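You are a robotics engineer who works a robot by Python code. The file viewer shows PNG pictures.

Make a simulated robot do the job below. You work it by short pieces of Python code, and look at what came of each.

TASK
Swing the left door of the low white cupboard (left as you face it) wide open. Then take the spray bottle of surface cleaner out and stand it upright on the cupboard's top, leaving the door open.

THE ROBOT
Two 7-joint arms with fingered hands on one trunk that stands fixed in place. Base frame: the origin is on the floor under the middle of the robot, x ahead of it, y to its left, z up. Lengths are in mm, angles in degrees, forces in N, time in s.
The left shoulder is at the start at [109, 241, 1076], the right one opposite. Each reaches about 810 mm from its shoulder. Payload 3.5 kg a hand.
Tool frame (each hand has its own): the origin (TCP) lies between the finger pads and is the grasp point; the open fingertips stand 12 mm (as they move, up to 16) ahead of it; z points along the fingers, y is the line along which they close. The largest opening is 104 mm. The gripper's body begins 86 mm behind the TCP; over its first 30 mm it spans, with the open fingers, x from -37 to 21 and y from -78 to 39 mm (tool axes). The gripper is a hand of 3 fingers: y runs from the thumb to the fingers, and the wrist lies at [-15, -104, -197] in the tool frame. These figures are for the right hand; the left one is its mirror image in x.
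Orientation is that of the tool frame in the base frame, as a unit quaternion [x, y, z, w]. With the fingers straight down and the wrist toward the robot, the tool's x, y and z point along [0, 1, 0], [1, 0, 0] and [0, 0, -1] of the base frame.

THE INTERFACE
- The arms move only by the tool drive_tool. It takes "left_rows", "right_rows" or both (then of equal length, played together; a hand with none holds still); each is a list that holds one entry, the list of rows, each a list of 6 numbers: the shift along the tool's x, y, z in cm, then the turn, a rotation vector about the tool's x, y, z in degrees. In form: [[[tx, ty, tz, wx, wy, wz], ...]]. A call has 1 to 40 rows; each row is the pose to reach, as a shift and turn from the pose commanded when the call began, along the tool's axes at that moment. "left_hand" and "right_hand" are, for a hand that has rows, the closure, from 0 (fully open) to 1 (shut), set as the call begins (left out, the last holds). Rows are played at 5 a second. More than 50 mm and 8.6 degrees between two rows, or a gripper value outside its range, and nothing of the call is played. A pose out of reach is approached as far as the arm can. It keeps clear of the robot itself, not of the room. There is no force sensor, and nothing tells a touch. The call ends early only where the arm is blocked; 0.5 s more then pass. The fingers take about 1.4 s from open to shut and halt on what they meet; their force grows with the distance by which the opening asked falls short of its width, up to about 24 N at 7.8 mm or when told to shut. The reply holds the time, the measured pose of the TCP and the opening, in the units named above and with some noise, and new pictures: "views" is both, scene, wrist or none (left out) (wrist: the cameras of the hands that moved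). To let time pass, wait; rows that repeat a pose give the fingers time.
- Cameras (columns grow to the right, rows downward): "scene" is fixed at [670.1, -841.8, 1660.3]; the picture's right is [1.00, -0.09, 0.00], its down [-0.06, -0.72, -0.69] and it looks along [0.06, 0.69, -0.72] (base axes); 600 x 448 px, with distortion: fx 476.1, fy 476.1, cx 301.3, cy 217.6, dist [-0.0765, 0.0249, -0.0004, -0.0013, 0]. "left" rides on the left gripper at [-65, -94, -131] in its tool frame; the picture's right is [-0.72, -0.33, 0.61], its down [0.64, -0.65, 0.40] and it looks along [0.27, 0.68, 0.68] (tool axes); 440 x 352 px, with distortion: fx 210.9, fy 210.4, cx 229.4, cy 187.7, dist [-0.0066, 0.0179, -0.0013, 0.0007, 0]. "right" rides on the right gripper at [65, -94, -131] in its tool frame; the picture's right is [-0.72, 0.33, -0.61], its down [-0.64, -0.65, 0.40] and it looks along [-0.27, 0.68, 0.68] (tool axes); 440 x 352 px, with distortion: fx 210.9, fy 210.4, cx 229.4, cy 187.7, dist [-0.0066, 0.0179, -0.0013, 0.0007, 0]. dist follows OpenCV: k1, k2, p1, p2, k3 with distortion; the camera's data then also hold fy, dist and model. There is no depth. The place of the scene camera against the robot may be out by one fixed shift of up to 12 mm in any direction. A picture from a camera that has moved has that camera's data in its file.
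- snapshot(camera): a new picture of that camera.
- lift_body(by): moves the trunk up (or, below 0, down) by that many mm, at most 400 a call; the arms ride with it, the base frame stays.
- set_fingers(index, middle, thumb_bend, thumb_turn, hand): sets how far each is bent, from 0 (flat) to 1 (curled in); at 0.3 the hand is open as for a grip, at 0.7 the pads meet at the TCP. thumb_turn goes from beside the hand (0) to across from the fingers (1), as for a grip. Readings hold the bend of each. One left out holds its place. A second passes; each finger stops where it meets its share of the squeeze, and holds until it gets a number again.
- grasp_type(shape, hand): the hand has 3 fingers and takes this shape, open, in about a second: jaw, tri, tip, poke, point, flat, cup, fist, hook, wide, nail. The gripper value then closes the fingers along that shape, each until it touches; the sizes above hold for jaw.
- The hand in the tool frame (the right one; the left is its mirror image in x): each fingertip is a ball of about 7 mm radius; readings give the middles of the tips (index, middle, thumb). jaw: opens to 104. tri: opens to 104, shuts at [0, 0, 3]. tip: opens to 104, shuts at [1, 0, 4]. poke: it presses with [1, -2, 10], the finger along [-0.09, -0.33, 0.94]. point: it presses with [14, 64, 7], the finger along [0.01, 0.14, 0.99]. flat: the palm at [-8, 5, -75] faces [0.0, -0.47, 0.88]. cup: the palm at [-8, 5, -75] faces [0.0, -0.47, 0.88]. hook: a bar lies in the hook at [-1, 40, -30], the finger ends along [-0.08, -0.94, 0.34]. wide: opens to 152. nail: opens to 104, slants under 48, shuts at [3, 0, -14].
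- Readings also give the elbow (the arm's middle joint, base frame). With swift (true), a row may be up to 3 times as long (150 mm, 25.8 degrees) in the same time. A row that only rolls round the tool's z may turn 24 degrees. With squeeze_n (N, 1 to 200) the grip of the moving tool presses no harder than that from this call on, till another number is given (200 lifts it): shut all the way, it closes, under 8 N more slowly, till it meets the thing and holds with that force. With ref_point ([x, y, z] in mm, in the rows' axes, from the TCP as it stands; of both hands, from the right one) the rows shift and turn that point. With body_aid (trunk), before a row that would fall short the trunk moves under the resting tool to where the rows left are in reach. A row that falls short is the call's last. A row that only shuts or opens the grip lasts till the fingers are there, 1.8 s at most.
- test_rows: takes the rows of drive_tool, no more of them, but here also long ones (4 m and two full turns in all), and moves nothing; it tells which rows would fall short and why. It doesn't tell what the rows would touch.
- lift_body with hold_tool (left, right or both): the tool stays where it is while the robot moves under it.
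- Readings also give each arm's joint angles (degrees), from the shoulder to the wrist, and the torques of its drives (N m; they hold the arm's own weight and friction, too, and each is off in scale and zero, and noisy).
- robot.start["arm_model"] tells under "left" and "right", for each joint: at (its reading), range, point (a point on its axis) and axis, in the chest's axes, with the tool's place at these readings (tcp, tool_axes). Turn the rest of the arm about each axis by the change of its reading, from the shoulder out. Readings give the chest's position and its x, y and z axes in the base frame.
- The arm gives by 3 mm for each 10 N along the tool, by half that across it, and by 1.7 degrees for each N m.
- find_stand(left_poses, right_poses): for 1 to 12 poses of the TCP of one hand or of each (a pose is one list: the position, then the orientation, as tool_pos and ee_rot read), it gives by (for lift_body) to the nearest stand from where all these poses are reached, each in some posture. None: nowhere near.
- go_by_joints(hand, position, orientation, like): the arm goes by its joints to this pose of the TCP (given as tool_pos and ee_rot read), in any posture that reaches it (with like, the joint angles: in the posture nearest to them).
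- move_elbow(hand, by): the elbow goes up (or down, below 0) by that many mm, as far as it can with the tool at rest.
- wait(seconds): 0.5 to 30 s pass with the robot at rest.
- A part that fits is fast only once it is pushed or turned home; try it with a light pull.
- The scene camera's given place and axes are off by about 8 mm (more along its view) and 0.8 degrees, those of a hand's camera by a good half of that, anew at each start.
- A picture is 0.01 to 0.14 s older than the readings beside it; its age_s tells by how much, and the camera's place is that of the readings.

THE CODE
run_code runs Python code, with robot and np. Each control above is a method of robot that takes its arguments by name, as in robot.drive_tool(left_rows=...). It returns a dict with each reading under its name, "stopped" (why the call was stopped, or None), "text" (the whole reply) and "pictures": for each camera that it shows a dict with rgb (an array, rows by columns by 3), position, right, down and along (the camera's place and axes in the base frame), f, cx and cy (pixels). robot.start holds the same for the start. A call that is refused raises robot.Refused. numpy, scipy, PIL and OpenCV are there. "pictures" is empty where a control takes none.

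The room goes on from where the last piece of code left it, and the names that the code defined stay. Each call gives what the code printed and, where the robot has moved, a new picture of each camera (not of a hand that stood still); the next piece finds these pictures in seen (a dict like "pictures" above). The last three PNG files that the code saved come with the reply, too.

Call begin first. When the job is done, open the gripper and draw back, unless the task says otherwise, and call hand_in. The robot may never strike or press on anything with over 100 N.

Request:
begin()

```text
The code runs in /workdir/runs/start0.
time_s: 0.0
left_tool_pos: [493.7, 278.7, 1094.9]
left_ee_rot: [0.707, 0.707, 0.0, 0.001]
left_opening: 103.4
left_shape: jaw
left_bend: [0.3, 0.3, 0.3, 0.97]
left_fingertips: [[-5.4, 58.5, 3.1], [10.7, 58.7, 4.0], [0.2, -58.8, 1.8]]
left_joint angles: [101.7, 52.6, -38.6, 115.7, 75.5, -115.2, 49.3]
left_joint torques: [6.25, -1.22, 4.48, -1.35, -0.39, 0.51, -0.12]
left_elbow: [307.7, 469.6, 1089.4]
right_tool_pos: [537.2, -182.7, 1141.1]
right_ee_rot: [0.707, 0.707, 0.001, 0.001]
right_opening: 103.7
right_shape: jaw
right_bend: [0.3, 0.3, 0.3, 0.97]
right_fingertips: [[6.3, 57.3, 3.0], [-10.9, 59.7, 3.8], [0.6, -59.3, 2.1]]
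right_joint angles: [116.3, 33.9, -52.0, 99.6, 71.7, -115.2, 54.5]
right_joint torques: [12.32, -1.99, 4.71, -0.65, -0.23, 0.25, 0.08]
right_elbow: [365.7, -388.9, 1148.6]
trunk travel left (down, up): [-175.0, 579.0]
chest position: [90.3, -0.1, 1081.9]
chest axes: [[0.9685, -0.0002, -0.2489], [0.0002, 1.0, 0.0], [0.2489, 0.0, 0.9685]]
at 0 s; pictures: scene, right, left
```

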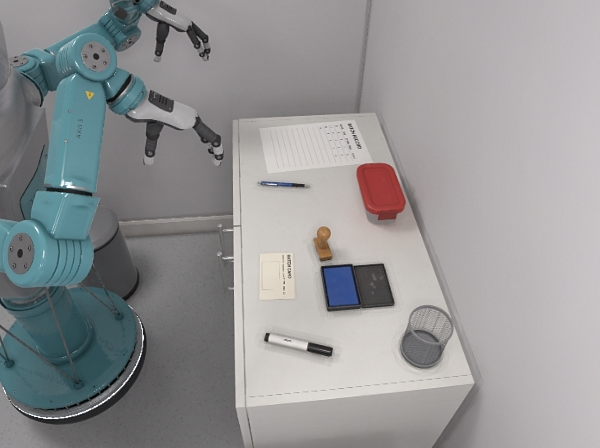

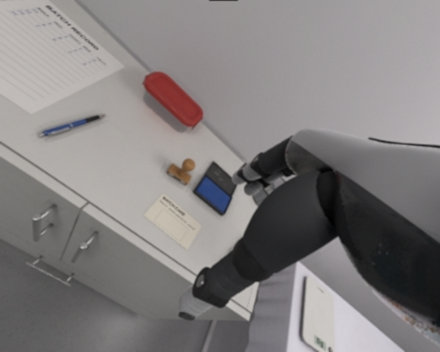

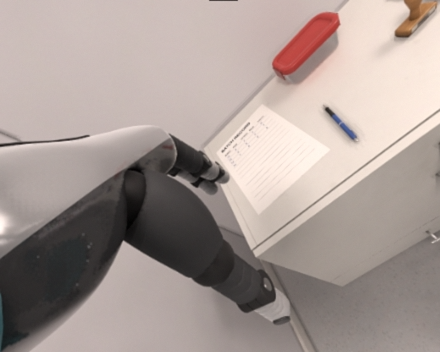

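```python
import json, cv2
from PIL import Image
s=robot.start
print(s.keys())
for k,v in s.items():
    if k not in('pictures','text'): print(k, v)
for c,p in s['pictures'].items():
    print(c,{k:(v if k!='rgb' else v.shape) for k,v in p.items()})
def save(p,name,scale=2,box=None):
    im=Image.fromarray(p['rgb'])
    if box: im=im.crop(box)
    im=im.resize((int(im.width*scale),int(im.height*scale)),Image.BICUBIC)
    im.save(name)
save(s['pictures']['scene'],'a.png',2.5)
save(s['pictures']['right'],'b.png',2.5)
save(s['pictures']['left'],'c.png',2.5)
```

```text
dict_keys(['stopped', 'text', 'time_s', 'left_tool_pos', 'left_ee_rot', 'left_opening', 'left_shape', 'left_bend', 'left_fingertips', 'left_joint angles', 'left_joint torques', 'left_elbow', 'right_tool_pos', 'right_ee_rot', 'right_opening', 'right_shape', 'right_bend', 'right_fingertips', 'right_joint angles', 'right_joint torques', 'right_elbow', 'trunk travel left (down, up)', 'chest position', 'chest axes', 'pictures', 'arm_model'])
stopped None
time_s 0.0
left_tool_pos [493.7, 278.7, 1094.9]
left_ee_rot [0.707, 0.707, 0.0, 0.001]
left_opening 103.4
left_shape jaw
left_bend [0.3, 0.3, 0.3, 0.97]
left_fingertips [[-5.4, 58.5, 3.1], [10.7, 58.7, 4.0], [0.2, -58.8, 1.8]]
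left_joint angles [101.7, 52.6, -38.6, 115.7, 75.5, -115.2, 49.3]
left_joint torques [6.25, -1.22, 4.48, -1.35, -0.39, 0.51, -0.12]
left_elbow [307.7, 469.6, 1089.4]
right_tool_pos [537.2, -182.7, 1141.1]
right_ee_rot [0.707, 0.707, 0.001, 0.001]
right_opening 103.7
right_shape jaw
right_bend [0.3, 0.3, 0.3, 0.97]
right_fingertips [[6.3, 57.3, 3.0], [-10.9, 59.7, 3.8], [0.6, -59.3, 2.1]]
right_joint angles [116.3, 33.9, -52.0, 99.6, 71.7, -115.2, 54.5]
right_joint torques [12.32, -1.99, 4.71, -0.65, -0.23, 0.25, 0.08]
right_elbow [365.7, -388.9, 1148.6]
trunk travel left (down, up) [-175.0, 579.0]
chest position [90.3, -0.1, 1081.9]
chest axes [[0.9685, -0.0002, -0.2489], [0.0002, 1.0, 0.0], [0.2489, 0.0, 0.9685]]
arm_model {'left': {'at': [101.68, 52.59, -38.58, 115.7, 75.53, -115.17, 49.28], 'range': [[-66.0, 170.0], [-23.0, 147.0], [-147.0, 147.0], [2.0, 144.0], [-164.0, 164.0], [-115.0, 115.0], [-172.0, 172.0]], 'point': [[20.0, 173.5, 0.0], [20.0, 240.5, 0.0], [73.8, 312.4, 11.1], [208.8, 469.2, 62.0], [231.6, 423.9, 140.7], [238.5, 294.1, 278.3], [281.4, 294.1, 244.0]], 'axis': [[0.0, -1.0, 0.0], [-0.2024, 0.0, 0.9793], [-0.595, -0.7943, -0.123], [0.7343, -0.475, -0.485], [-0.0364, 0.6858, -0.7269], [-0.4729, -0.6526, -0.592], [-0.7813, -0.0001, 0.6242]], 'slides': [False, False, False, False, False, False, False], 'tcp': [388.6, 279.0, 113.2], 'tool_axes': [[-0.0003, 1.0, -0.0002], [0.9687, 0.0003, 0.2483], [0.2483, -0.0001, -0.9687]]}, 'right': {'at': [116.34, 33.95, -51.96, 99.58, 71.67, -115.17, 54.5], 'range': [[-66.0, 170.0], [-23.0, 147.0], [-147.0, 147.0], [2.0, 144.0], [-164.0, 164.0], [-115.0, 115.0], [-172.0, 172.0]], 'point': [[20.0, -173.5, 0.0], [20.0, -240.5, 0.0], [87.3, -291.0, 33.3], [247.7, -390.2, 132.5], [268.9, -337.2, 206.7], [268.1, -197.6,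 334.6], [311.0, -197.6, 300.3]], 'axis': [[0.0, -1.0, 0.0], [0.4436, 0.0, -0.8962], [0.7435, -0.5584, 0.368], [-0.6578, -0.5112, 0.5532], [-0.0046, 0.7372, 0.6757], [0.5082, -0.5802, 0.6365], [0.7814, 0.0, -0.624]], 'slides': [False, False, False, False, False, False, False], 'tcp': [418.3, -182.6, 169.5], 'tool_axes': [[-0.0003, 1.0, -0.0005], [0.9686, 0.0004, 0.2486], [0.2486, -0.0004, -0.9686]]}}
scene {'position': array([ 670.1, -841.8, 1660.3]), 'right': array([ 0.9961, -0.0887,  0.    ]), 'down': array([-0.064 , -0.7181, -0.693 ]), 'along': array([ 0.0615,  0.6903, -0.7209]), 'f': 476.1, 'cx': 301.3, 'cy': 217.6, 'fy': 476.1, 'dist': array([-0.0765,  0.0249, -0.0004, -0.0013,  0.    ]), 'model': 'radial', 'age_s': 0.023, 'rgb': (448, 600, 3)}
right {'position': array([ 442.9, -116.8, 1272.8]), 'right': array([ 0.327 , -0.7193,  0.6129]), 'down': array([-0.6526, -0.6409, -0.4041]), 'along': array([ 0.6835, -0.2679, -0.679 ]), 'f': 210.9, 'cx': 229.4, 'cy': 187.7, 'fy': 210.4, 'dist': array([-0.0066,  0.0179, -0.0013,  0.0007,  0.    ]), 'model': 'radial', 'age_s': 0.044, 'rgb': (352, 440, 3)}
left {'position': array([ 400.7,  214.3, 1224.3]), 'right': array([-0.3266, -0.7191, -0.6135]), 'down': array([-0.652 ,  0.6412, -0.4046]), 'along': array([ 0.6842,  0.2679, -0.6783]), 'f': 210.9, 'cx': 229.4, 'cy': 187.7, 'fy': 210.4, 'dist': array([-0.0066,  0.0179, -0.0013,  0.0007,  0.    ]), 'model': 'radial', 'age_s': 0.026, 'rgb': (352, 440, 3)}
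at 0 s; pictures: a.png, b.png, c.png
```

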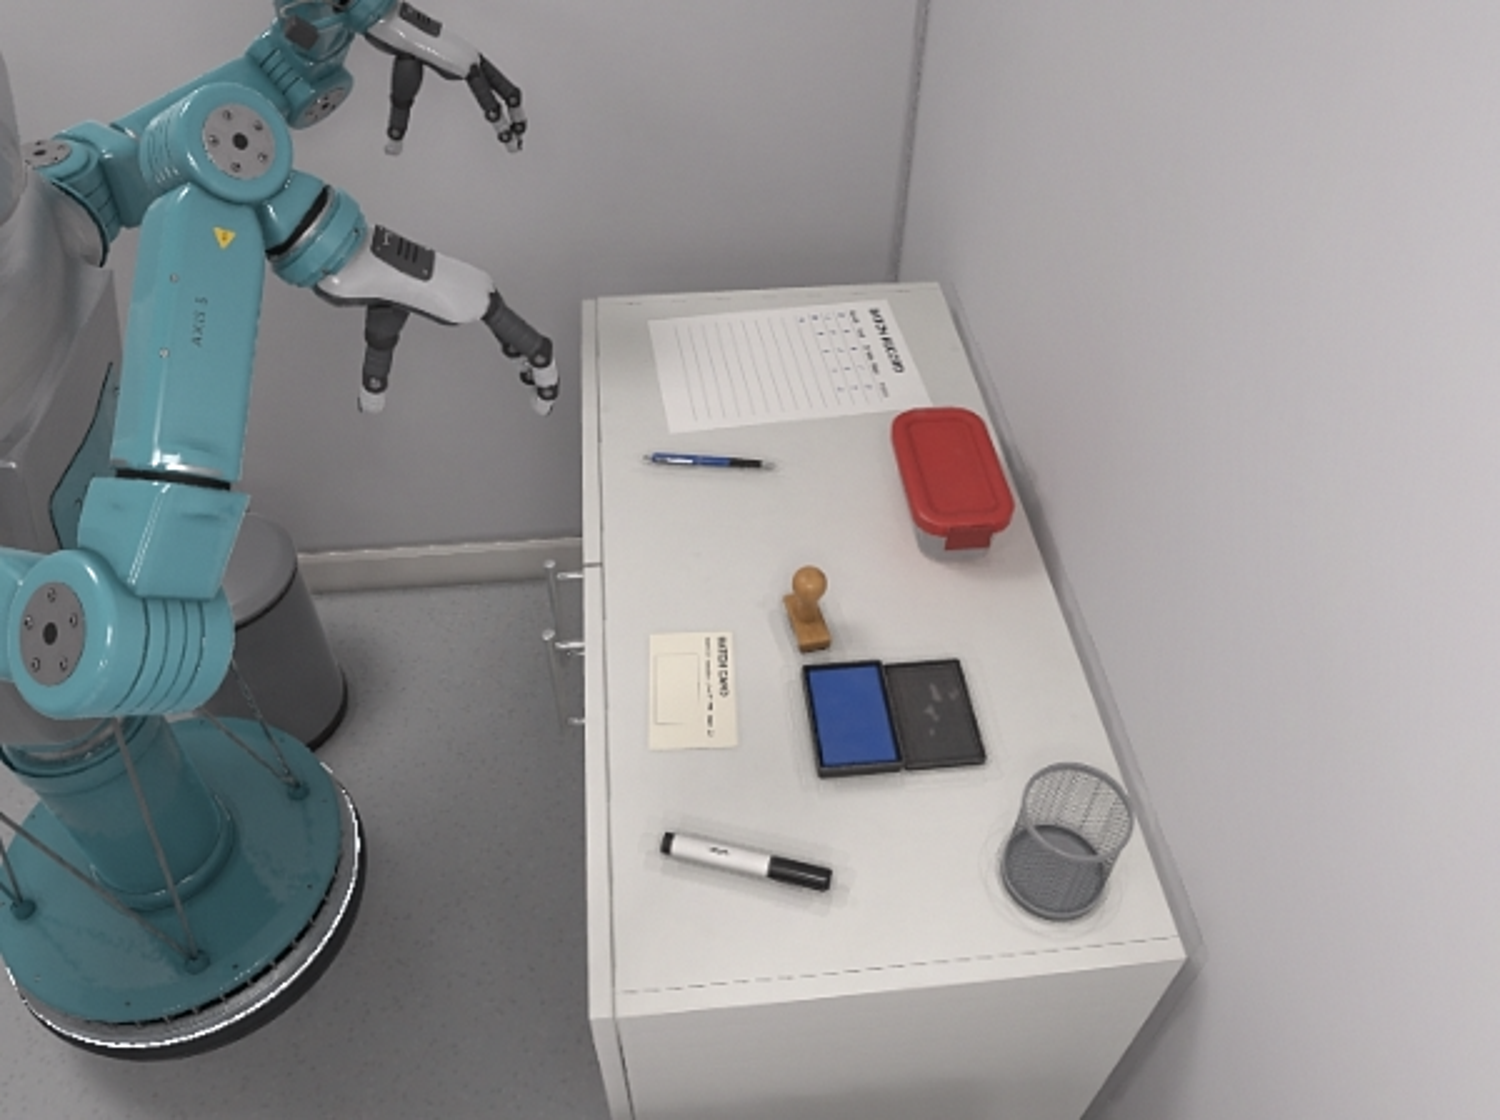

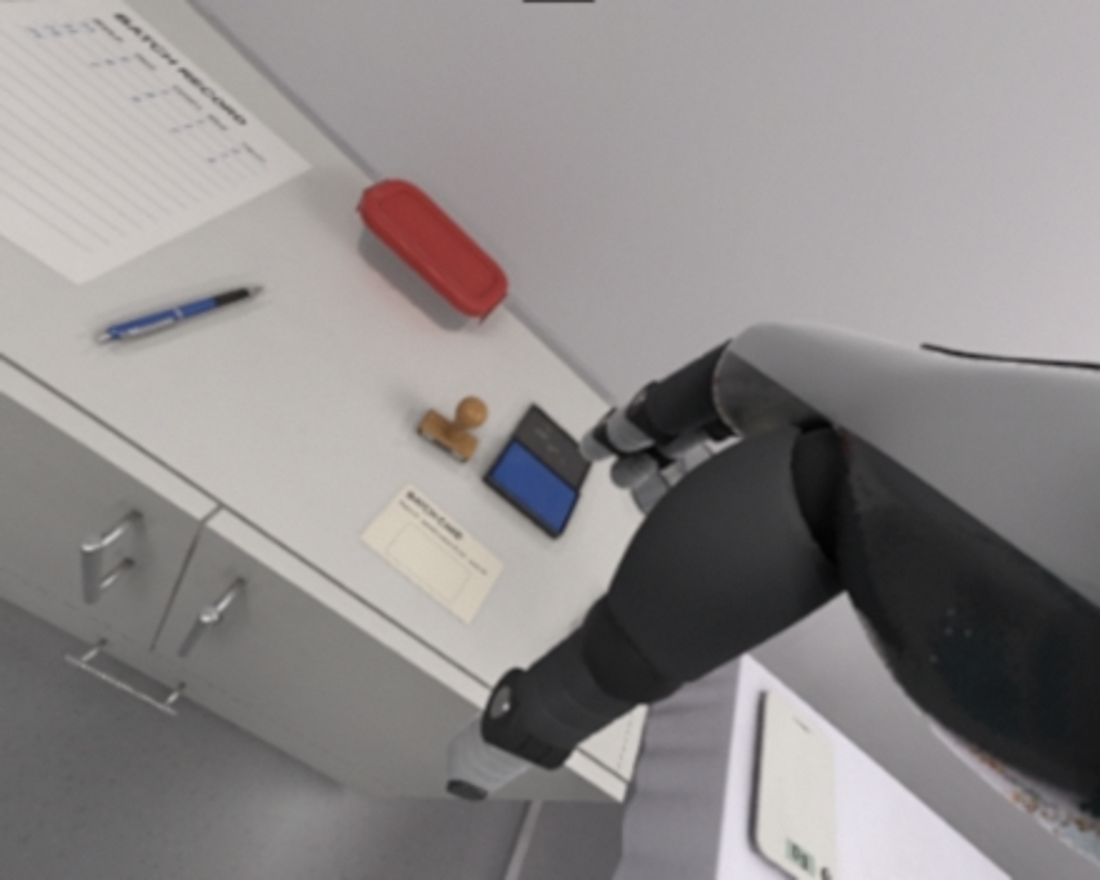

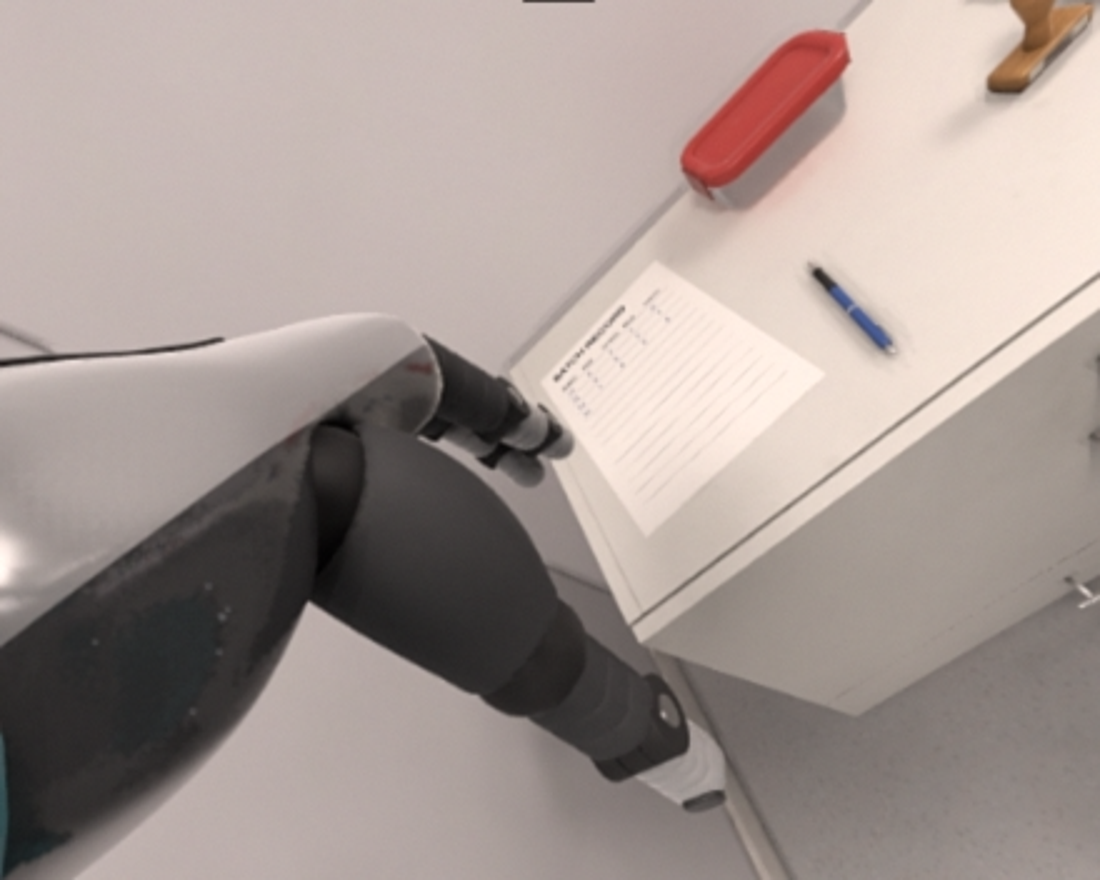

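```python
from scipy.spatial.transform import Rotation as Rot
np.set_printoptions(precision=1,suppress=True,linewidth=150)
def KK(p): return np.array([[p['f'],0,p['cx']],[0,p.get('fy',p['f']),p['cy']],[0,0,1.]])
def ray(p,u,v,sc=1,off=(0,0)):
    u=(u+0.5)/sc-0.5+off[0]; v=(v+0.5)/sc-0.5+off[1]
    n=cv2.undistortPoints(np.array([[[u,v]]],float),KK(p),np.array(p['dist'],float))[0,0]
    d=n[0]*np.array(p['right'])+n[1]*np.array(p['down'])+np.array(p['along'])
    return np.array(p['position'],float),d/np.linalg.norm(d)
def proj(p,X):
    X=np.atleast_2d(np.array(X,float))-p['position']
    C=X@np.array([p['right'],p['down'],p['along']]).T
    uv,_=cv2.projectPoints(C,np.zeros(3),np.zeros(3),KK(p),np.array(p['dist'],float))
    return uv[:,0]
def tri(*rays):
    A=np.zeros((3,3));b=np.zeros(3)
    for o,d in rays:
        M=np.eye(3)-np.outer(d,d);A+=M;b+=M@o
    X=np.linalg.solve(A,b)
    return X,np.array([np.linalg.norm(np.cross(X-o,d)) for o,d in rays])
def hit(r,ax,val):
    o,d=r; return o+d*(val-o[ax])/d[ax]
P0=s['pictures'];S,R,L=P0['scene'],P0['right'],P0['left']
pts={'penb':[(S,645,457),(R,97,340),(L,895,352)],'pent':[(S,775,466),(R,262,289),(L,808,262)],
'pap1':[(S,669,432),(R,80,283),(L,823,374)],'pap2':[(R,311,167),(L,655,262)],'pap3':[(S,649,321),(L,648,537)],
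'FL':[(S,582,300),(L,640,640)],'gap':[(S,583,566),(R,207,520)],'hL':[(S,549,565),(R,88,548)],'hR':[(S,547,635),(R,208,617)],'FR':[(S,591,1018),(R,620,800)],'BL':[(S,938,283),(L,510,372)],
'card':[(S,650,634),(R,361,537)],'card2':[(S,649,750),(R,470,622)]}
for k,v in pts.items():
    print(k,*tri(*[ray(p,u,w,2.5) for p,u,w in v]))
```

```text
penb [647.8  86.7 840. ] [10.1  4.6  5.9]
pent [780.2  63.6 839.8] [10.8  3.9  7.5]
pap1 [675.6 128.5 837.3] [11.9  6.1  7.1]
pap2 [970.3 153.  831.3] [1.6 1.6]
pap3 [654.9 327.3 839.1] [7.5 7.5]
FL [577.6 374.2 842.8] [9.4 9.4]
gap [584.4 -56.  833.9] [9.9 9.9]
hL [543.2  -9.7 786.5] [7.4 7.4]
hR [544.8 -99.3 784.2] [8.4 8.4]
FR [ 590.7 -493.5  823. ] [6.6 6.6]
BL [1009.8  382.   836.4] [7. 7.]
card [ 644.3 -146.7  834. ] [8.4 8.4]
card2 [ 640.8 -269.8  830.8] [9.3 9.3]
at 0 s; pictures: none, as the robot has not moved
```

```python
for k,v in pts.items():
    vv=[q for q in v if q[0] is not S]
    if len(vv)>1: print(k,*tri(*[ray(p,u,w,2.5) for p,u,w in vv]))
for n,(u,v) in {'skirt1':(310,592),'skirt2':(578,577),'binbase':(345,700),'binbase2':(310,752),'base':(365,860),'base2':(170,1060)}.items():
    print(n,hit(ray(S,u,v,2.5),2,0))
for z in (250,300,350,400): print(z,hit(ray(S,297,560,2.5),2,z),hit(ray(S,245,515,2.5),2,z))
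def pose(r,h): return np.array(r[h+'_tool_pos']),Rot.from_quat(r[h+'_ee_rot'])
for h in('left','right'):
    p,Q=pose(s,h)
    print(h,proj(S,p+Q.apply(s[h+'_fingertips']))*2.5)
    print(h,proj(P0[h],p+Q.apply(s[h+'_fingertips']))*2.5)
for n,(p,u,v) in {'Lbot':(L,857,714),'Lbot2':(L,826,705),'Rgapbot':(R,153,650),'Rbot':(R,348,792),'hLpostup':(R,137,517),'hLpostlow':(R,130,565),'hRpost':(R,240,582)}.items():
    print(n,hit(ray(p,u,v,2.5),0,585))
```

```text
penb [654.1  89.  838.4] [0.4 0.4]
pent [788.7  66.  837.5] [1.4 1.4]
pap1 [685.3 131.9 832.2] [0. 0.]
pap2 [970.3 153.  831.3] [1.6 1.6]
skirt1 [-30.7 699.1   0. ]
skirt2 [473.3 693.3   0. ]
binbase [ 72.7 438.9   0. ]
binbase2 [ 29.  334.3   0. ]
base [148.2 123.1   0. ]
base2 [ -86.9 -172.9    0. ]
250 [ 41.3 540.4 250. ] [-67.6 655.5 250. ]
300 [ 63.6 491.4 300. ] [-41.4 602.4 300. ]
350 [ 85.9 442.4 350. ] [-15.3 549.3 350. ]
400 [108.2 393.4 400. ] [ 10.9 496.2 400. ]
left [[535.6 142.6]
 [536.6 135.8]
 [417.4 145.1]]
left [[546.6 450.7]
 [520.  477.1]
 [666.6 761.4]]
right [[561.3 385.1]
 [564.3 401.4]
 [392.6 399.7]]
right [[598.5 453.3]
 [628.4 477.5]
 [479.4 759.1]]
Lbot [585.  375.2 158.8]
Lbot2 [585.  379.1 327.2]
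Rgapbot [585.  -55.5 343.4]
Rbot [ 585.  -466.5   89.6]
hLpostup [585.   -8.6 782.2]
hLpostlow [585.   -8.9 653.1]
hRpost [585.  -94.9 785.3]
at 0 s; pictures: none, as the robot has not moved
```

```python
from scipy.optimize import least_squares
AM=s['arm_model']
def chest(r): return np.array(r['chest position']),np.array(r['chest axes']).T
def fk(h,q,r):
    m=AM[h];Rm=np.eye(3);t=np.zeros(3);P=[]
    for i in range(7):
        p=np.array(m['point'][i]);a=np.array(m['axis'][i]);a=a/np.linalg.norm(a)
        P.append(Rm@p+t)
        Ri=Rot.from_rotvec(a*np.radians(q[i]-m['at'][i])).as_matrix()
        t=Rm@(p-Ri@p)+t;Rm=Rm@Ri
    P.append(Rm@np.array(m['tcp'])+t)
    T=Rm@np.array(m['tool_axes']).T
    c,C=chest(r)
    return np.array(P)@C.T+c,Rot.from_matrix(C@T)
print(fk('left',s['left_joint angles'],s)[0])
def ik(h,p,Q,r,q0,w=0.02,qref=None):
    rg=np.array(AM[h]['range']);mid=rg.mean(1);half=(rg[:,1]-rg[:,0])/2
    def f(q):
        P,T=fk(h,q,r)
        e=[P[-1]-p,np.degrees((T*Q.inv()).as_rotvec())*4, 2*((q-mid)/half)**3]
        if qref is not None: e.append(w*(q-qref))
        return np.concatenate(e)
    o=least_squares(f,np.clip(q0,rg[:,0]+1,rg[:,1]-1),bounds=(rg[:,0],rg[:,1]),max_nfev=60)
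    e=f(o.x)
    return o.x,np.linalg.norm(e[:6])
def ori(yaw,pitch,roll=0):
    # tool z along yaw, pitched down; y horizontal to the left when roll=0
    B=Rot.from_matrix(np.array([[0,0,-1],[0,1,0],[1,0,0]]).T)
    return Rot.from_euler('z',yaw,degrees=True)*Rot.from_euler('y',pitch,degrees=True)*B*Rot.from_euler('z',roll,degrees=True)
print(ori(0,0).as_matrix())
H=np.array([590,373,0.]);G=np.array([547,-9,720.])
def arc(a,G=G,H=H): return H+Rot.from_euler('z',-a,degrees=True).apply(G-H)
for pitch in (0,30,45):
  for yaw0,k in ((-20,0.7),):
    q=np.array(s['left_joint angles'])
    print('pitch',pitch)
    for a in (0,25,50,75,100):
        q,e=ik('left',arc(a),ori(yaw0-k*a,pitch),s,q)
        P,_=fk('left',q,s)
        print(a,arc(a),q,round(e,1),'elbow',P[3],'wrist',P[5])
```

```text
[[ 109.7  173.4 1076.9]
 [ 109.7  240.4 1076.9]
 [ 164.6  312.3 1074.3]
 [ 308.   469.1 1090. ]
 [ 349.7  423.8 1160.6]
 [ 390.6  294.  1292.1]
 [ 423.6  294.  1248.2]
 [ 494.9  279.  1094.8]]
[[ 0.  0.  1.]
 [ 0.  1.  0.]
 [-1.  0.  0.]]
pitch 0
0 [547.  -9. 720.] [ 14.2  -9.8 -44.3  82.5 -90.  -60.5 172. ] 38.5 elbow [129.2 169.5 783. ] wrist [323.9 -29.  750.8]
25 [389.6  45.  720. ] [ -7.8  16.3 -51.7 113.7 -90.  -53.3 172. ] 42.2 elbow [ 14.3 303.2 796.3] wrist [175.9  78.3 755.9]
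50 [269.7 160.4 720. ] [-41.   27.  -17.7 111.4  21.8  40.3  72.7] 0.2 elbow [-99.1 369.4 899.4] wrist [ 71.1 262.1 704.9]
75 [209.9 315.7 720. ] [-27.1  72.4 -48.9  92.7  43.9  79.7  77.8] 0.1 elbow [ 49.7 521.3 980.5] wrist [ 51.  472.4 704.9]
100 [221.3 481.7 720. ] [ -2.2  60.1 -38.2  30.2  10.  111.5 122.6] 0.1 elbow [ 84.1 493.1 911.8] wrist [116.8 678.8 705. ]
pitch 30
0 [547.  -9. 720.] [ 24.   -7.7 -52.5  87.6 -60.9 -79.8 145.7] 0.0 elbow [176.  177.2 788.1] wrist [343.7 -46.1 805.5]
25 [389.6  45.  720. ] [-12.8   9.9 -46.7 122.8 -68.8 -55.8 134. ] 0.0 elbow [-10.3 271.5 800.5] wrist [184.6  70.7 805.5]
50 [269.7 160.4 720. ] [-23.8  59.4 -53.1 135.7 -80.5 -55.4 170.3] 0.0 elbow [ 16.  488.3 930.1] wrist [ 81.9 246.5 805.5]
75 [209.9 315.7 720. ] [-66.   81.8 -18.1 138.2 -82.6 -57.4 172. ] 99.9 elbow [  63.4  537.7 1041.3] wrist [ 59.6 342.1 841.2]
100 [221.3 481.7 720. ] [ 133.3  127.5 -147.    73.3  -29.5   77.4  126.8] 0.0 elbow [-28.5 489.2 973. ] wrist [116.9 660.  805.6]
pitch 45
0 [547.  -9. 720.] [ 29.7 -10.3 -51.4  88.6 -48.6 -91.3 130.4] 0.0 elbow [204.4 164.2 799.4] wrist [370.2 -55.7 848.8]
25 [389.6  45.  720. ] [ -7.5   5.5 -49.1 127.1 -57.4 -72.7 111.8] 0.0 elbow [ 14.3 247.7 789.5] wrist [206.9  53.5 848.8]
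50 [269.7 160.4 720. ] [-26.7  54.7 -48.2 144.  -61.4 -59.5 140.5] 4.5 elbow [ -1.8 474.1 919.7] wrist [ 96.3 223.5 843. ]
75 [209.9 315.7 720. ] [ 105.5  147.  -147.   130.7  -45.5   21.3  133.9] 11.5 elbow [-134.2  417.8 1048.3] wrist [ 71.4 435.8 859.2]
100 [221.3 481.7 720. ] [  70.8  107.5 -127.3   89.4   18.2   56.2   86.4] 0.2 elbow [  42.8  534.9 1100.5] wrist [116.9 631.7 848.6]
at 0 s; pictures: none, as the robot has not moved
```

```python
rng=np.random.default_rng(0)
def margin(h,q):
    rg=np.array(AM[h]['range']);return np.min(np.minimum(q-rg[:,0],rg[:,1]-q))
def iks(h,p,Q,r,n=10):
    rg=np.array(AM[h]['range']);out=[]
    for i in range(n):
        q,e=ik(h,p,Q,r,rg[:,0]+(rg[:,1]-rg[:,0])*rng.uniform(0.15,0.85,7))
        if e<1.5 and not any(np.abs(q-o).max()<15 for o in out): out.append(q)
    return out
for roll in (0,180):
  for pitch,yaw0 in ((20,0),(40,0),(40,-25),(55,-15)):
    for q0 in iks('left',arc(0),ori(yaw0,pitch,roll),s,6):
        q=q0;ms=[];
        print('roll',roll,'pitch',pitch,'yaw',yaw0)
        for a in (0,15,30,45):
            q,e=ik('left',arc(a),ori(yaw0-0.7*a,pitch,roll),s,q)
            P,_=fk('left',q,s)
            if a in(0,45): print('   ',a,q.round(),round(e,1),'m',round(margin('left',q)),'elbow',P[3].round(),'wrist',P[5].round())
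```

```text
roll 0 pitch 20 yaw 0
    0 [ 32. -19. -56.  62. 111.  96.  -7.] 0.0 m 4 elbow [208. 120. 817.] wrist [ 357. -113.  773.]
    45 [-23.  33. -55. 125.  88.  69.  -6.] 0.0 m 19 elbow [-39. 387. 857.] wrist [ 73. 144. 773.]
roll 0 pitch 20 yaw 0
    0 [  58.  -13.  -97.   62.  -16. -115. -166.] 0.0 m 0 elbow [307. 145. 867.] wrist [ 357. -113.  773.]
    45 [  35.   37. -121.  123.  -68. -115. -172.] 15.2 m 0 elbow [184. 404. 833.] wrist [ 75. 156. 763.]
roll 0 pitch 20 yaw 0
    0 [ 31. -20. -54.  62. -72. -94. 172.] 0.1 m 0 elbow [203. 117. 817.] wrist [ 357. -113.  773.]
    45 [-20.  35. -59. 126. -90. -72. 172.] 4.7 m 0 elbow [-27. 392. 853.] wrist [ 74. 142. 778.]
roll 0 pitch 20 yaw 0
    0 [  79.  -21. -130.   62. -149.  112.   39.] 0.0 m 2 elbow [347. 110. 942.] wrist [ 357. -113.  773.]
    45 [  98.  -23. -147.  138. -124.  115.   87.] 105.5 m 0 elbow [ 377.  108. 1024.] wrist [142.  78. 875.]
roll 0 pitch 40 yaw 0
    0 [  88.  -18. -123.   69. -133.  106.   27.] 0.0 m 5 elbow [373. 125. 982.] wrist [ 386. -113.  835.]
    45 [  96.  -23. -147.  141. -123.  115.   78.] 51.2 m 0 elbow [ 375.  108. 1014.] wrist [130.  85. 881.]
roll 0 pitch 40 yaw 0
    0 [  86.  -17. -121.   69.   44. -108. -155.] 0.0 m 6 elbow [372. 129. 975.] wrist [ 386. -113.  835.]
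    45 [  96.  -23. -147.  141.   57. -115. -102.] 51.2 m 0 elbow [ 375.  108. 1014.] wrist [130.  85. 881.]
roll 0 pitch 40 yaw 0
    0 [ 35. -21. -51.  69. 123. 101. -29.] 0.0 m 2 elbow [221. 112. 826.] wrist [ 386. -113.  835.]
    45 [-26.  28. -52. 137. 106.  72. -40.] 0.0 m 7 elbow [-57. 361. 854.] wrist [ 98. 128. 835.]
roll 0 pitch 40 yaw 0
    0 [  35.  -20.  -52.   69.  -55. -102.  151.] 0.0 m 3 elbow [224. 115. 826.] wrist [ 386. -113.  835.]
    45 [-30.  25. -48. 137. -75. -68. 138.] 0.0 m 7 elbow [-73. 349. 861.] wrist [ 98. 128. 835.]
roll 0 pitch 40 yaw -25
    0 [ 26.  -7. -52.  93. -50. -83. 131.] 0.0 m 16 elbow [189. 183. 790.] wrist [357. -36. 835.]
    45 [-33.  42. -36. 142. -57. -45. 130.] 0.0 m 2 elbow [-49. 428. 900.] wrist [114. 210. 835.]
roll 0 pitch 40 yaw -25
    0 [ 25.  -8. -50.  93. 128.  82. -50.] 0.0 m 15 elbow [181. 177. 789.] wrist [357. -36. 835.]
    45 [-10.  55. -62. 142. 120.  63. -36.] 0.0 m 2 elbow [ 41. 473. 896.] wrist [114. 210. 835.]
roll 0 pitch 55 yaw -15
    0 [  36.  -15.  -50.   82.  -43. -102.  127.] 0.0 m 8 elbow [233. 142. 818.] wrist [399. -77. 873.]
    45 [-25.  29. -47. 144. -56. -71. 111.] 9.9 m 0 elbow [-48. 366. 851.] wrist [124. 147. 862.]
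roll 0 pitch 55 yaw -15
    0 [ 33. -18. -46.  82. 132.  99. -56.] 0.0 m 5 elbow [218. 129. 817.] wrist [399. -77. 873.]
    45 [-22.  30. -49. 144. 125.  74. -67.] 9.9 m 0 elbow [-37. 374. 849.] wrist [124. 147. 862.]
roll 180 pitch 20 yaw 0
    0 [ 35.  23. -62. 104. -21. -30. -25.] 0.0 m 40 elbow [223. 335. 812.] wrist [367.  95. 802.]
    45 [ -1.  73. -55. 130.  14.  15. -71.] 0.0 m 14 elbow [ 97. 522. 967.] wrist [190. 316. 802.]
roll 180 pitch 20 yaw 0
    0 [   9.   -6.  -23.  104. -154.   32.   68.] 0.0 m 10 elbow [108. 199. 777.] wrist [367.  95. 802.]
    45 [-20.  66. -31. 130. -27.  16. -32.] 0.1 m 14 elbow [ 53. 510. 950.] wrist [190. 316. 802.]
roll 180 pitch 40 yaw 0
    0 [ 46.  24. -63. 106.  14. -44. -34.] 0.0 m 38 elbow [270. 339. 839.] wrist [406.  95. 858.]
    45 [ 24.  77. -70. 140.  51.  -9. -85.] 0.0 m 4 elbow [135. 528. 987.] wrist [224. 296. 858.]
roll 180 pitch 40 yaw 0
    0 [ 46.  24. -63. 106.  14. -44. -34.] 0.0 m 38 elbow [270. 339. 839.] wrist [406.  95. 858.]
    45 [ 24.  77. -70. 140.  51.  -9. -85.] 0.0 m 4 elbow [135. 528. 987.] wrist [224. 296. 858.]
roll 180 pitch 40 yaw -25
    0 [ 54.  30. -65.  97.  67. -33. -85.] 0.0 m 47 elbow [295. 369. 875.] wrist [463. 145. 858.]
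    45 [  -1.   57.  -22.  130.   97.  -59. -139.] 0.0 m 14 elbow [ 89. 489. 904.] wrist [299. 309. 858.]
roll 180 pitch 40 yaw -25
    0 [  52.   29.  -62.   97. -113.   35.   93.] 0.0 m 47 elbow [290. 365. 868.] wrist [463. 145. 858.]
    45 [ 24.  71. -55. 130. -72.  41.  35.] 0.0 m 14 elbow [146. 519. 963.] wrist [299. 309. 858.]
roll 180 pitch 40 yaw -25
    0 [ 57.  31. -69.  97.  68. -31. -83.] 0.0 m 47 elbow [302. 373. 884.] wrist [463. 145. 858.]
    45 [  -1.   57.  -22.  130.   97.  -59. -139.] 0.0 m 14 elbow [ 89. 489. 904.] wrist [299. 309. 858.]
roll 180 pitch 55 yaw -15
    0 [  56.   24.  -61.   96. -122.   49.  117.] 0.0 m 42 elbow [309. 342. 873.] wrist [477. 118. 890.]
    45 [ 30.  69. -57. 137. -95.  44.  76.] 0.0 m 7 elbow [159. 514. 955.] wrist [296. 278. 890.]
roll 180 pitch 55 yaw -15
    0 [ 59.  26. -65.  96.  59. -46. -60.] 0.0 m 48 elbow [318. 348. 885.] wrist [477. 118. 890.]
    45 [  27.   68.  -54.  137.   85.  -45. -104.] 0.0 m 7 elbow [155. 512. 951.] wrist [296. 278. 890.]
at 0 s; pictures: none, as the robot has not moved
```

```python
Qg=ori(0,20,180)
pre=G-110*Qg.apply([0,0,1])
q1,e=ik('left',pre,Qg,s,np.array([35,23,-62,104,-21,-30,-25.]))
print(pre,q1,e)
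q0=np.array(s['left_joint angles'])
for t in np.linspace(0,1,9):
    P,T=fk('left',q0+(q1-q0)*t,s)
    print(round(t,2),'elb',P[3].round(),'wr',P[5].round(),'tcp',P[7].round(),'fing',(P[7]+T.apply([0,70,10])).round(),'th',(P[7]+T.apply([0,-65,10])).round())
```

```text
[443.6  -9.  757.6] [ 19.   25.1 -60.5 125.3 -26.5 -41.2 -34.1] 0.009523442746948971
0.0 elb [ 308.  469. 1090.] wr [ 391.  294. 1292.] tcp [ 495.  279. 1095.] fing [ 565.  279. 1085.] th [ 430.  279. 1085.]
0.12 elb [ 321.  456. 1050.] wr [ 428.  267. 1227.] tcp [ 542.  257. 1034.] fing [ 611.  247. 1028.] th [ 478.  268. 1021.]
0.25 elb [ 324.  442. 1007.] wr [ 449.  241. 1156.] tcp [574. 232. 970.] fing [641. 212. 966.] th [514. 256. 955.]
0.38 elb [318. 428. 962.] wr [ 452.  214. 1084.] tcp [590. 204. 908.] fing [652. 171. 906.] th [537. 239. 892.]
0.5 elb [301. 413. 918.] wr [ 438.  189. 1015.] tcp [589. 169. 851.] fing [644. 124. 850.] th [546. 216. 835.]
0.62 elb [275. 397. 877.] wr [409. 164. 953.] tcp [573. 129. 804.] fing [617.  74. 804.] th [543. 185. 790.]
0.75 elb [239. 380. 841.] wr [369. 140. 902.] tcp [541.  84. 772.] fing [574.  21. 771.] th [525. 146. 760.]
0.88 elb [196. 363. 814.] wr [319. 117. 864.] tcp [497.  37. 755.] fing [518. -31. 754.] th [495. 102. 747.]
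1.0 elb [147. 346. 795.] wr [264.  95. 839.] tcp [444.  -9. 758.] fing [453. -79. 754.] th [453.  56. 754.]
at 0 s; pictures: none, as the robot has not moved
```

```python
mid=np.array([500,100,1000.])
qm,e=ik('left',mid,Qg,s,q1+np.array([30,10,0,0,0,0,0]))
print(qm,e)
for t in np.linspace(0,1,9):
    P,T=fk('left',q0+(qm-q0)*t,s)
    print(round(t,2),'elb',P[3].round(),'wr',P[5].round(),'tcp',P[7].round(),'fing',(P[7]+T.apply([0,70,10])).round(),'th',(P[7]+T.apply([0,-65,10])).round())
```

```text
[ 82.   54.8 -62.6 144.   33.8 -55.7 -20.2] 19.20634771912282
0.0 elb [ 308.  469. 1090.] wr [ 391.  294. 1292.] tcp [ 495.  279. 1095.] fing [ 565.  279. 1085.] th [ 430.  279. 1085.]
0.12 elb [ 308.  469. 1081.] wr [ 394.  278. 1266.] tcp [ 514.  266. 1077.] fing [ 584.  255. 1073.] th [ 451.  277. 1062.]
0.25 elb [ 308.  470. 1071.] wr [ 395.  263. 1239.] tcp [ 531.  250. 1061.] fing [ 598.  229. 1062.] th [ 472.  274. 1042.]
0.38 elb [ 307.  470. 1061.] wr [ 393.  250. 1211.] tcp [ 543.  232. 1046.] fing [ 605.  199. 1050.] th [ 492.  268. 1025.]
0.5 elb [ 306.  470. 1052.] wr [ 388.  238. 1184.] tcp [ 551.  211. 1033.] fing [ 605.  167. 1038.] th [ 510.  258. 1012.]
0.62 elb [ 304.  471. 1042.] wr [ 381.  228. 1158.] tcp [ 553.  187. 1022.] fing [ 598.  132. 1027.] th [ 524.  243. 1003.]
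0.75 elb [ 301.  471. 1033.] wr [ 370.  219. 1133.] tcp [ 549.  159. 1012.] fing [ 582.   97. 1015.] th [532. 221. 998.]
0.88 elb [ 298.  471. 1024.] wr [ 357.  212. 1110.] tcp [ 537.  129. 1005.] fing [ 557.   61. 1005.] th [534. 194. 996.]
1.0 elb [ 295.  472. 1015.] wr [ 342.  206. 1089.] tcp [ 517.   98. 1001.] fing [524.  27. 997.] th [528. 162. 997.]
at 0 s; pictures: none, as the robot has not moved
```

```python
mid=np.array([520,20,960.])
qm,e=ik('left',mid,Qg,s,q1+np.array([30,10,0,0,0,0,0]))
print(qm,e)
ok=True
for t in np.linspace(0,1,9):
    P,T=fk('left',q0+(qm-q0)*t,s)
    print(round(t,2),'elb',P[3].round(),'wr',P[5].round(),'tcp',P[7].round(),'fing',(P[7]+T.apply([0,70,10])).round(),'th',(P[7]+T.apply([0,-65,10])).round())
last=s; CMD={h:pose(s,h) for h in('left','right')}
def show(r,hs=('left','right')):
    print('t',r['time_s'],'stopped',r['stopped'])
    for h in hs:
        print(h,'pos',r[h+'_tool_pos'],'rot',r[h+'_ee_rot'],'open',r[h+'_opening'],'elb',r[h+'_elbow'],'\n   q',r[h+'_joint angles'],'tq',r[h+'_joint torques'])
def gj(h,p,Q,like=None):
    global last
    kw={} if like is None else {'like':[float(x) for x in like]}
    r=robot.go_by_joints(hand=h,position=[float(x) for x in p],orientation=[float(x) for x in Q.as_quat()],**kw)
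    last=r
    CMD[h]=(np.array(p,float),Q) if r['stopped'] is None else pose(r,h)
    show(r,(h,));return r
if e<2: r=gj('left',mid,Qg,qm); print(r['text'])
```

```text
[ 73.5  34.5 -68.  138.5  13.3 -67.3 -18.7] 0.02659863456412818
0.0 elb [ 308.  469. 1090.] wr [ 391.  294. 1292.] tcp [ 495.  279. 1095.] fing [ 565.  279. 1085.] th [ 430.  279. 1085.]
0.12 elb [ 318.  460. 1076.] wr [ 404.  266. 1258.] tcp [ 521.  259. 1068.] fing [ 591.  249. 1063.] th [ 457.  270. 1054.]
0.25 elb [ 327.  451. 1060.] wr [ 410.  240. 1224.] tcp [ 542.  235. 1043.] fing [ 609.  214. 1041.] th [ 483.  259. 1026.]
0.38 elb [ 334.  441. 1043.] wr [ 411.  215. 1189.] tcp [ 557.  208. 1019.] fing [ 620.  176. 1020.] th [ 505.  244. 1001.]
0.5 elb [ 339.  431. 1026.] wr [ 406.  192. 1155.] tcp [566. 177. 999.] fing [ 622.  133. 1001.] th [523. 224. 981.]
0.62 elb [ 343.  421. 1007.] wr [ 396.  172. 1122.] tcp [568. 141. 982.] fing [614.  88. 984.] th [537. 197. 966.]
0.75 elb [344. 411. 989.] wr [ 381.  153. 1092.] tcp [561. 102. 969.] fing [596.  41. 970.] th [544. 165. 957.]
0.88 elb [344. 400. 970.] wr [ 362.  138. 1065.] tcp [545.  61. 962.] fing [567.  -6. 960.] th [542. 126. 953.]
1.0 elb [342. 389. 951.] wr [ 340.  124. 1042.] tcp [520.  20. 960.] fing [529. -50. 957.] th [529.  85. 957.]
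t 2.0 stopped None
left pos [518.9, 19.7, 958.6] rot [0.819, 0.001, 0.574, -0.001] open 103.5 elb [348.7, 399.0, 984.2] 
   q [82.2, 36.4, -76.6, 138.4, 11.9, -65.8, -10.0] tq [6.55, -0.67, 6.04, 1.0, -0.63, 0.5, -0.06]
time_s: 2.0
left_tool_pos: [518.9, 19.7, 958.6]
left_ee_rot: [0.819, 0.001, 0.574, -0.001]
left_opening: 103.5
left_shape: jaw
left_bend: [0.3, 0.3, 0.3, 0.97]
left_fingertips: [[-5.4, 58.5, 3.1], [10.7, 58.7, 4.0], [0.2, -58.8, 1.8]]
left_joint angles: [82.2, 36.4, -76.6, 138.4, 11.9, -65.8, -10.0]
left_joint torques: [6.55, -0.67, 6.04, 1.0, -0.63, 0.5, -0.06]
left_elbow: [348.7, 399.0, 984.2]
right_tool_pos: [537.2, -182.7, 1141.1]
right_ee_rot: [0.707, 0.707, 0.001, 0.001]
right_opening: 103.7
right_shape: jaw
right_bend: [0.3, 0.3, 0.3, 0.97]
right_fingertips: [[6.3, 57.3, 3.0], [-10.9, 59.7, 3.8], [0.6, -59.3, 2.1]]
right_joint angles: [116.3, 34.0, -52.0, 99.6, 71.7, -115.2, 54.5]
right_joint torques: [12.02, -1.47, 4.72, -0.69, -0.23, 0.26, 0.08]
right_elbow: [365.7, -388.9, 1148.6]
trunk travel left (down, up): [-175.0, 579.0]
chest position: [90.2, -0.1, 1082.0]
chest axes: [[0.9686, 0.0, -0.2488], [0.0, 1.0, 0.0], [0.2488, 0.0, 0.9686]]
at 2 s; pictures: scene, left
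```

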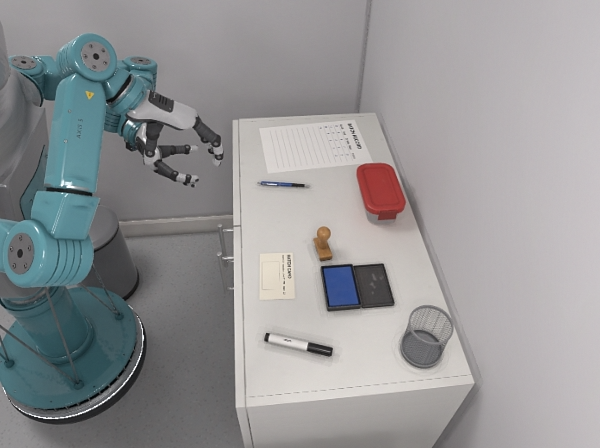

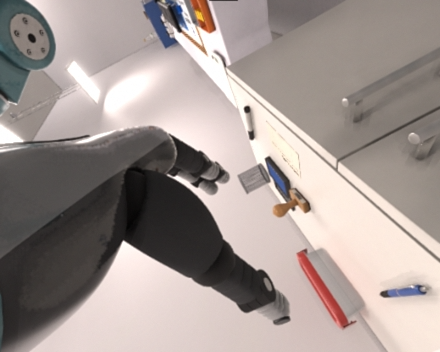

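```python
from scipy.spatial.transform import Slerp
def interp(p0,Q0,p1,Q1,step=25,ang=5):
    a=np.degrees((Q0.inv()*Q1).magnitude());n=max(1,int(np.ceil(max(np.linalg.norm(p1-p0)/step,a/ang))))
    sl=Slerp([0,1],Rot.concatenate([Q0,Q1]))
    return [(p0+(p1-p0)*t,sl(t)) for t in np.arange(1,n+1)/n]
def mkrows(h,poses):
    p0,Q0=CMD[h]
    return [[float(x) for x in np.r_[Q0.inv().apply(p-p0)/10,np.degrees((Q0.inv()*Q).as_rotvec())]] for p,Q in poses]
def path(h,way,step=25,ang=5):
    p,Q=CMD[h];out=[]
    for p1,Q1 in way:
        p1=np.array(p1,float);Q1=Q if Q1 is None else Q1
        out+=interp(p,Q,p1,Q1,step,ang);p,Q=p1,Q1
    return out
def play(h,poses,grip=None,quiet=False,**kw):
    global last
    for i in range(0,len(poses),40):
        ps=poses[i:i+40]
        a={h+'_rows':[mkrows(h,ps)]}
        if grip is not None: a[h+'_hand']=grip
        r=robot.drive_tool(**a,**kw);last=r
        pm,Qm=pose(r,h)
        err=pm-ps[-1][0];ea=np.degrees((Qm*ps[-1][1].inv()).as_rotvec())
        if r['stopped'] is not None:
            CMD[h]=(pm,Qm);print('STOPPED',r['text'][:600]);break
        CMD[h]=ps[-1]
    if not quiet: show(r,(h,))
    print('   err',err,'ang',ea)
    return r
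def mv(h,way,grip=None,step=25,ang=5,**kw): return play(h,path(h,way,step,ang),grip,**kw)
def test(h,way,step=25,ang=5):
    r=robot.test_rows(**{h+'_rows':[mkrows(h,path(h,way,step,ang)[:40])]});print(r['text'][:900]);return r
pre=G-90*Qg.apply([0,0,1])
way=[([475,5,880],Qg),(pre,Qg)]
test('left',way)
r=mv('left',way,grip=0.4)
pL=robot.snapshot(camera='left')['pictures']['left'];pR=robot.snapshot(camera='right')['pictures']['right'];pS=robot.snapshot(camera='scene')['pictures']['scene']
save(pL,'a.png',2.5);save(pR,'b.png',4,(0,150,220,352));save(pS,'c.png',4,(100,150,320,350))
```

```text
every row is in reach
left fingertips at the last pose, as now bent (base frame): [[463.0, -67.0, 744.0], [470.0, -68.0, 760.0], [464.0, 50.0, 750.0]]
t 4.4 stopped None
left pos [461.5, -10.2, 750.6] rot [0.819, 0.0, 0.574, 0.003] open 63.1 elb [271.5, 372.2, 856.1] 
   q [51.5, 31.5, -92.0, 121.8, -35.1, -54.0, 1.8] tq [4.61, -1.15, 3.94, 4.8, -0.58, 0.27, -0.12]
   err [-0.9 -1.2 -0.2] ang [-0.3 -0.  -0.2]
at 4 s; pictures: scene, left, a.png, b.png, c.png
```

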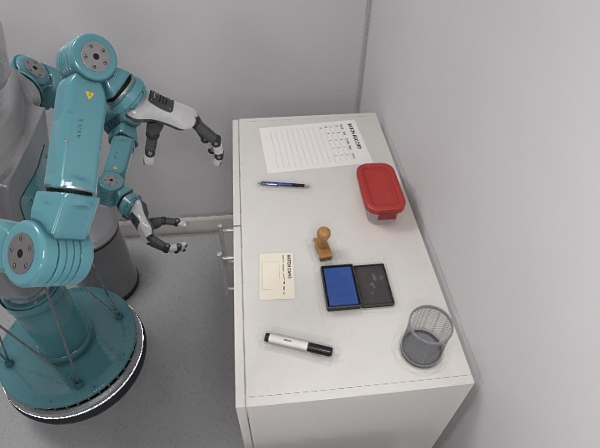

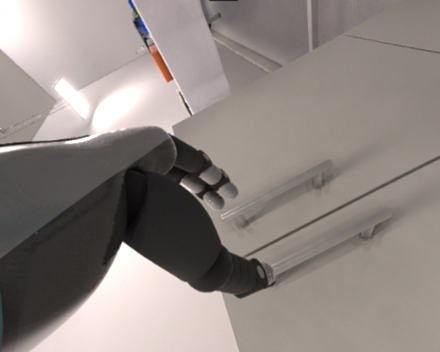

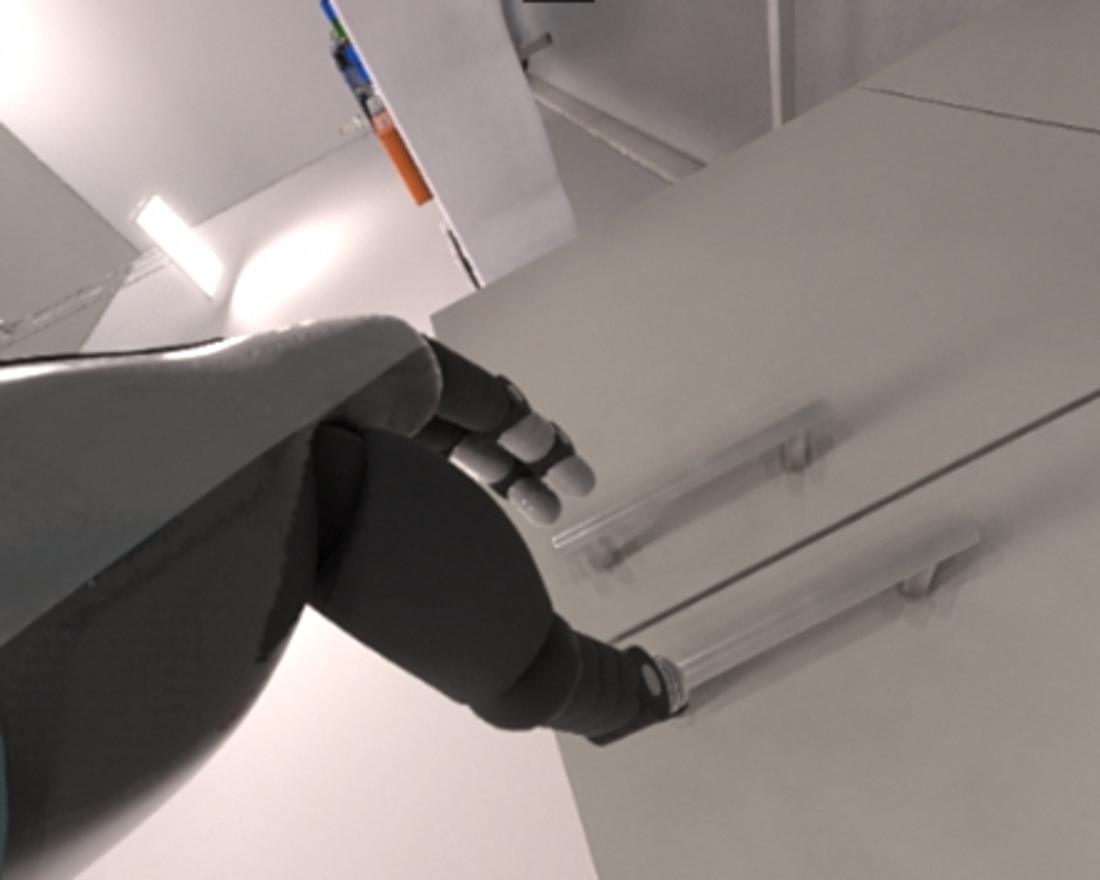

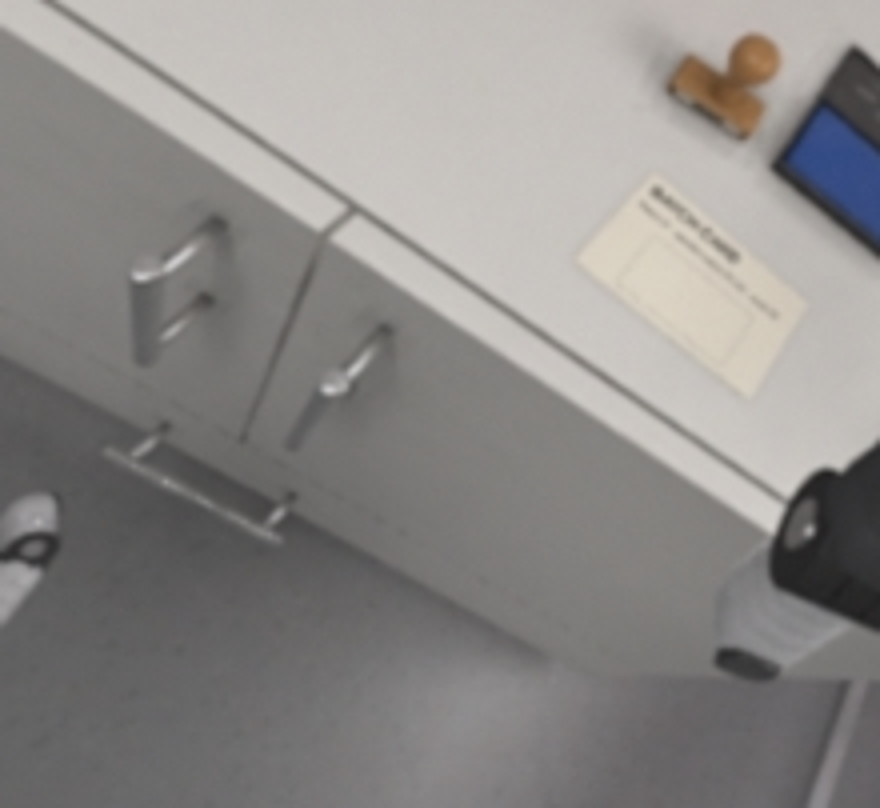

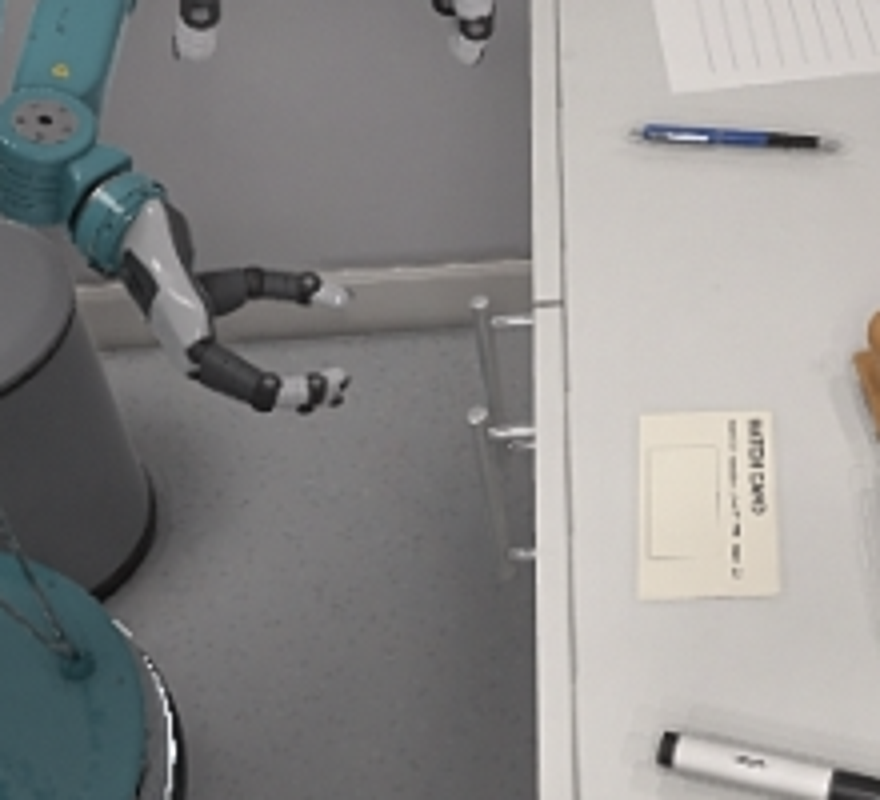

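```python
pM=seen['left']
o=(0,150)
print('hL bottom',*tri(ray(pL,975,533,2.5),ray(pR,146,358,4,o)))
print('hL lowpost',*tri(ray(pL,913,591,2.5),ray(pR,206,300,4,o)))
print('hR top',*tri(ray(pL,555,541,2.5),ray(pR,334,383,4,o)))
print('hR bottom',*tri(ray(pL,827,410,2.5),ray(pR,294,445,4,o)))
print('hR toppost',*tri(ray(pL,606,560,2.5),ray(pR,387,330,4,o)))
print('FR',*tri(ray(pL,431,316,2.5),ray(R,620,800,2.5)))
print('doorbot R',hit(ray(pL,862,87,2.5),0,590))
for u,v in((700,668),(800,622),(950,545)): print(hit(ray(pL,u,v,2.5),1,-9))
for z in (795,): print(hit(ray(pR,145,269,4,o),2,z))
```

```text
hL bottom [557.6   1.  598.6] [1.3 1.3]
hL lowpost [593.9   0.1 621.7] [1. 1.]
hR top [556.6 -95.4 769.7] [1.7 1.7]
hR bottom [557.  -93.7 601. ] [1.7 1.7]
hR toppost [595.8 -94.8 750.5] [1.1 1.1]
FR [ 599.8 -500.5  812.7] [0.9 0.9]
doorbot R [ 590.  -475.7  284. ]
[586.1  -9.  730.6]
[591.8  -9.  675.9]
[589.9  -9.  594.2]
[551.4  -6.2 795. ]
at 4 s; pictures: none, as the robot has not moved
```

```python
def snap(c): return robot.snapshot(camera=c)['pictures'][c]
L2=pL
r=mv('left',[([480,-45,690],Qg)],grip=0.4)
L3=snap('left');R3=snap('right');S3=snap('scene');r3=r
save(L3,'a.png',2.5);save(R3,'b.png',4,(0,150,220,352));save(S3,'c.png',4,(100,150,320,350))
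```

```text
t 5.5 stopped None
left pos [479.1, -45.0, 690.6] rot [0.819, 0.0, 0.574, 0.003] open 63.1 elb [270.8, 330.7, 834.4] 
   q [48.0, 22.7, -92.0, 104.1, -43.1, -47.4, 9.3] tq [4.66, -2.18, 3.89, 4.8, -0.51, 0.15, -0.1]
   err [-0.9  0.   0.6] ang [-0.3 -0.  -0.2]
at 6 s; pictures: scene, left, a.png, b.png, c.png
```

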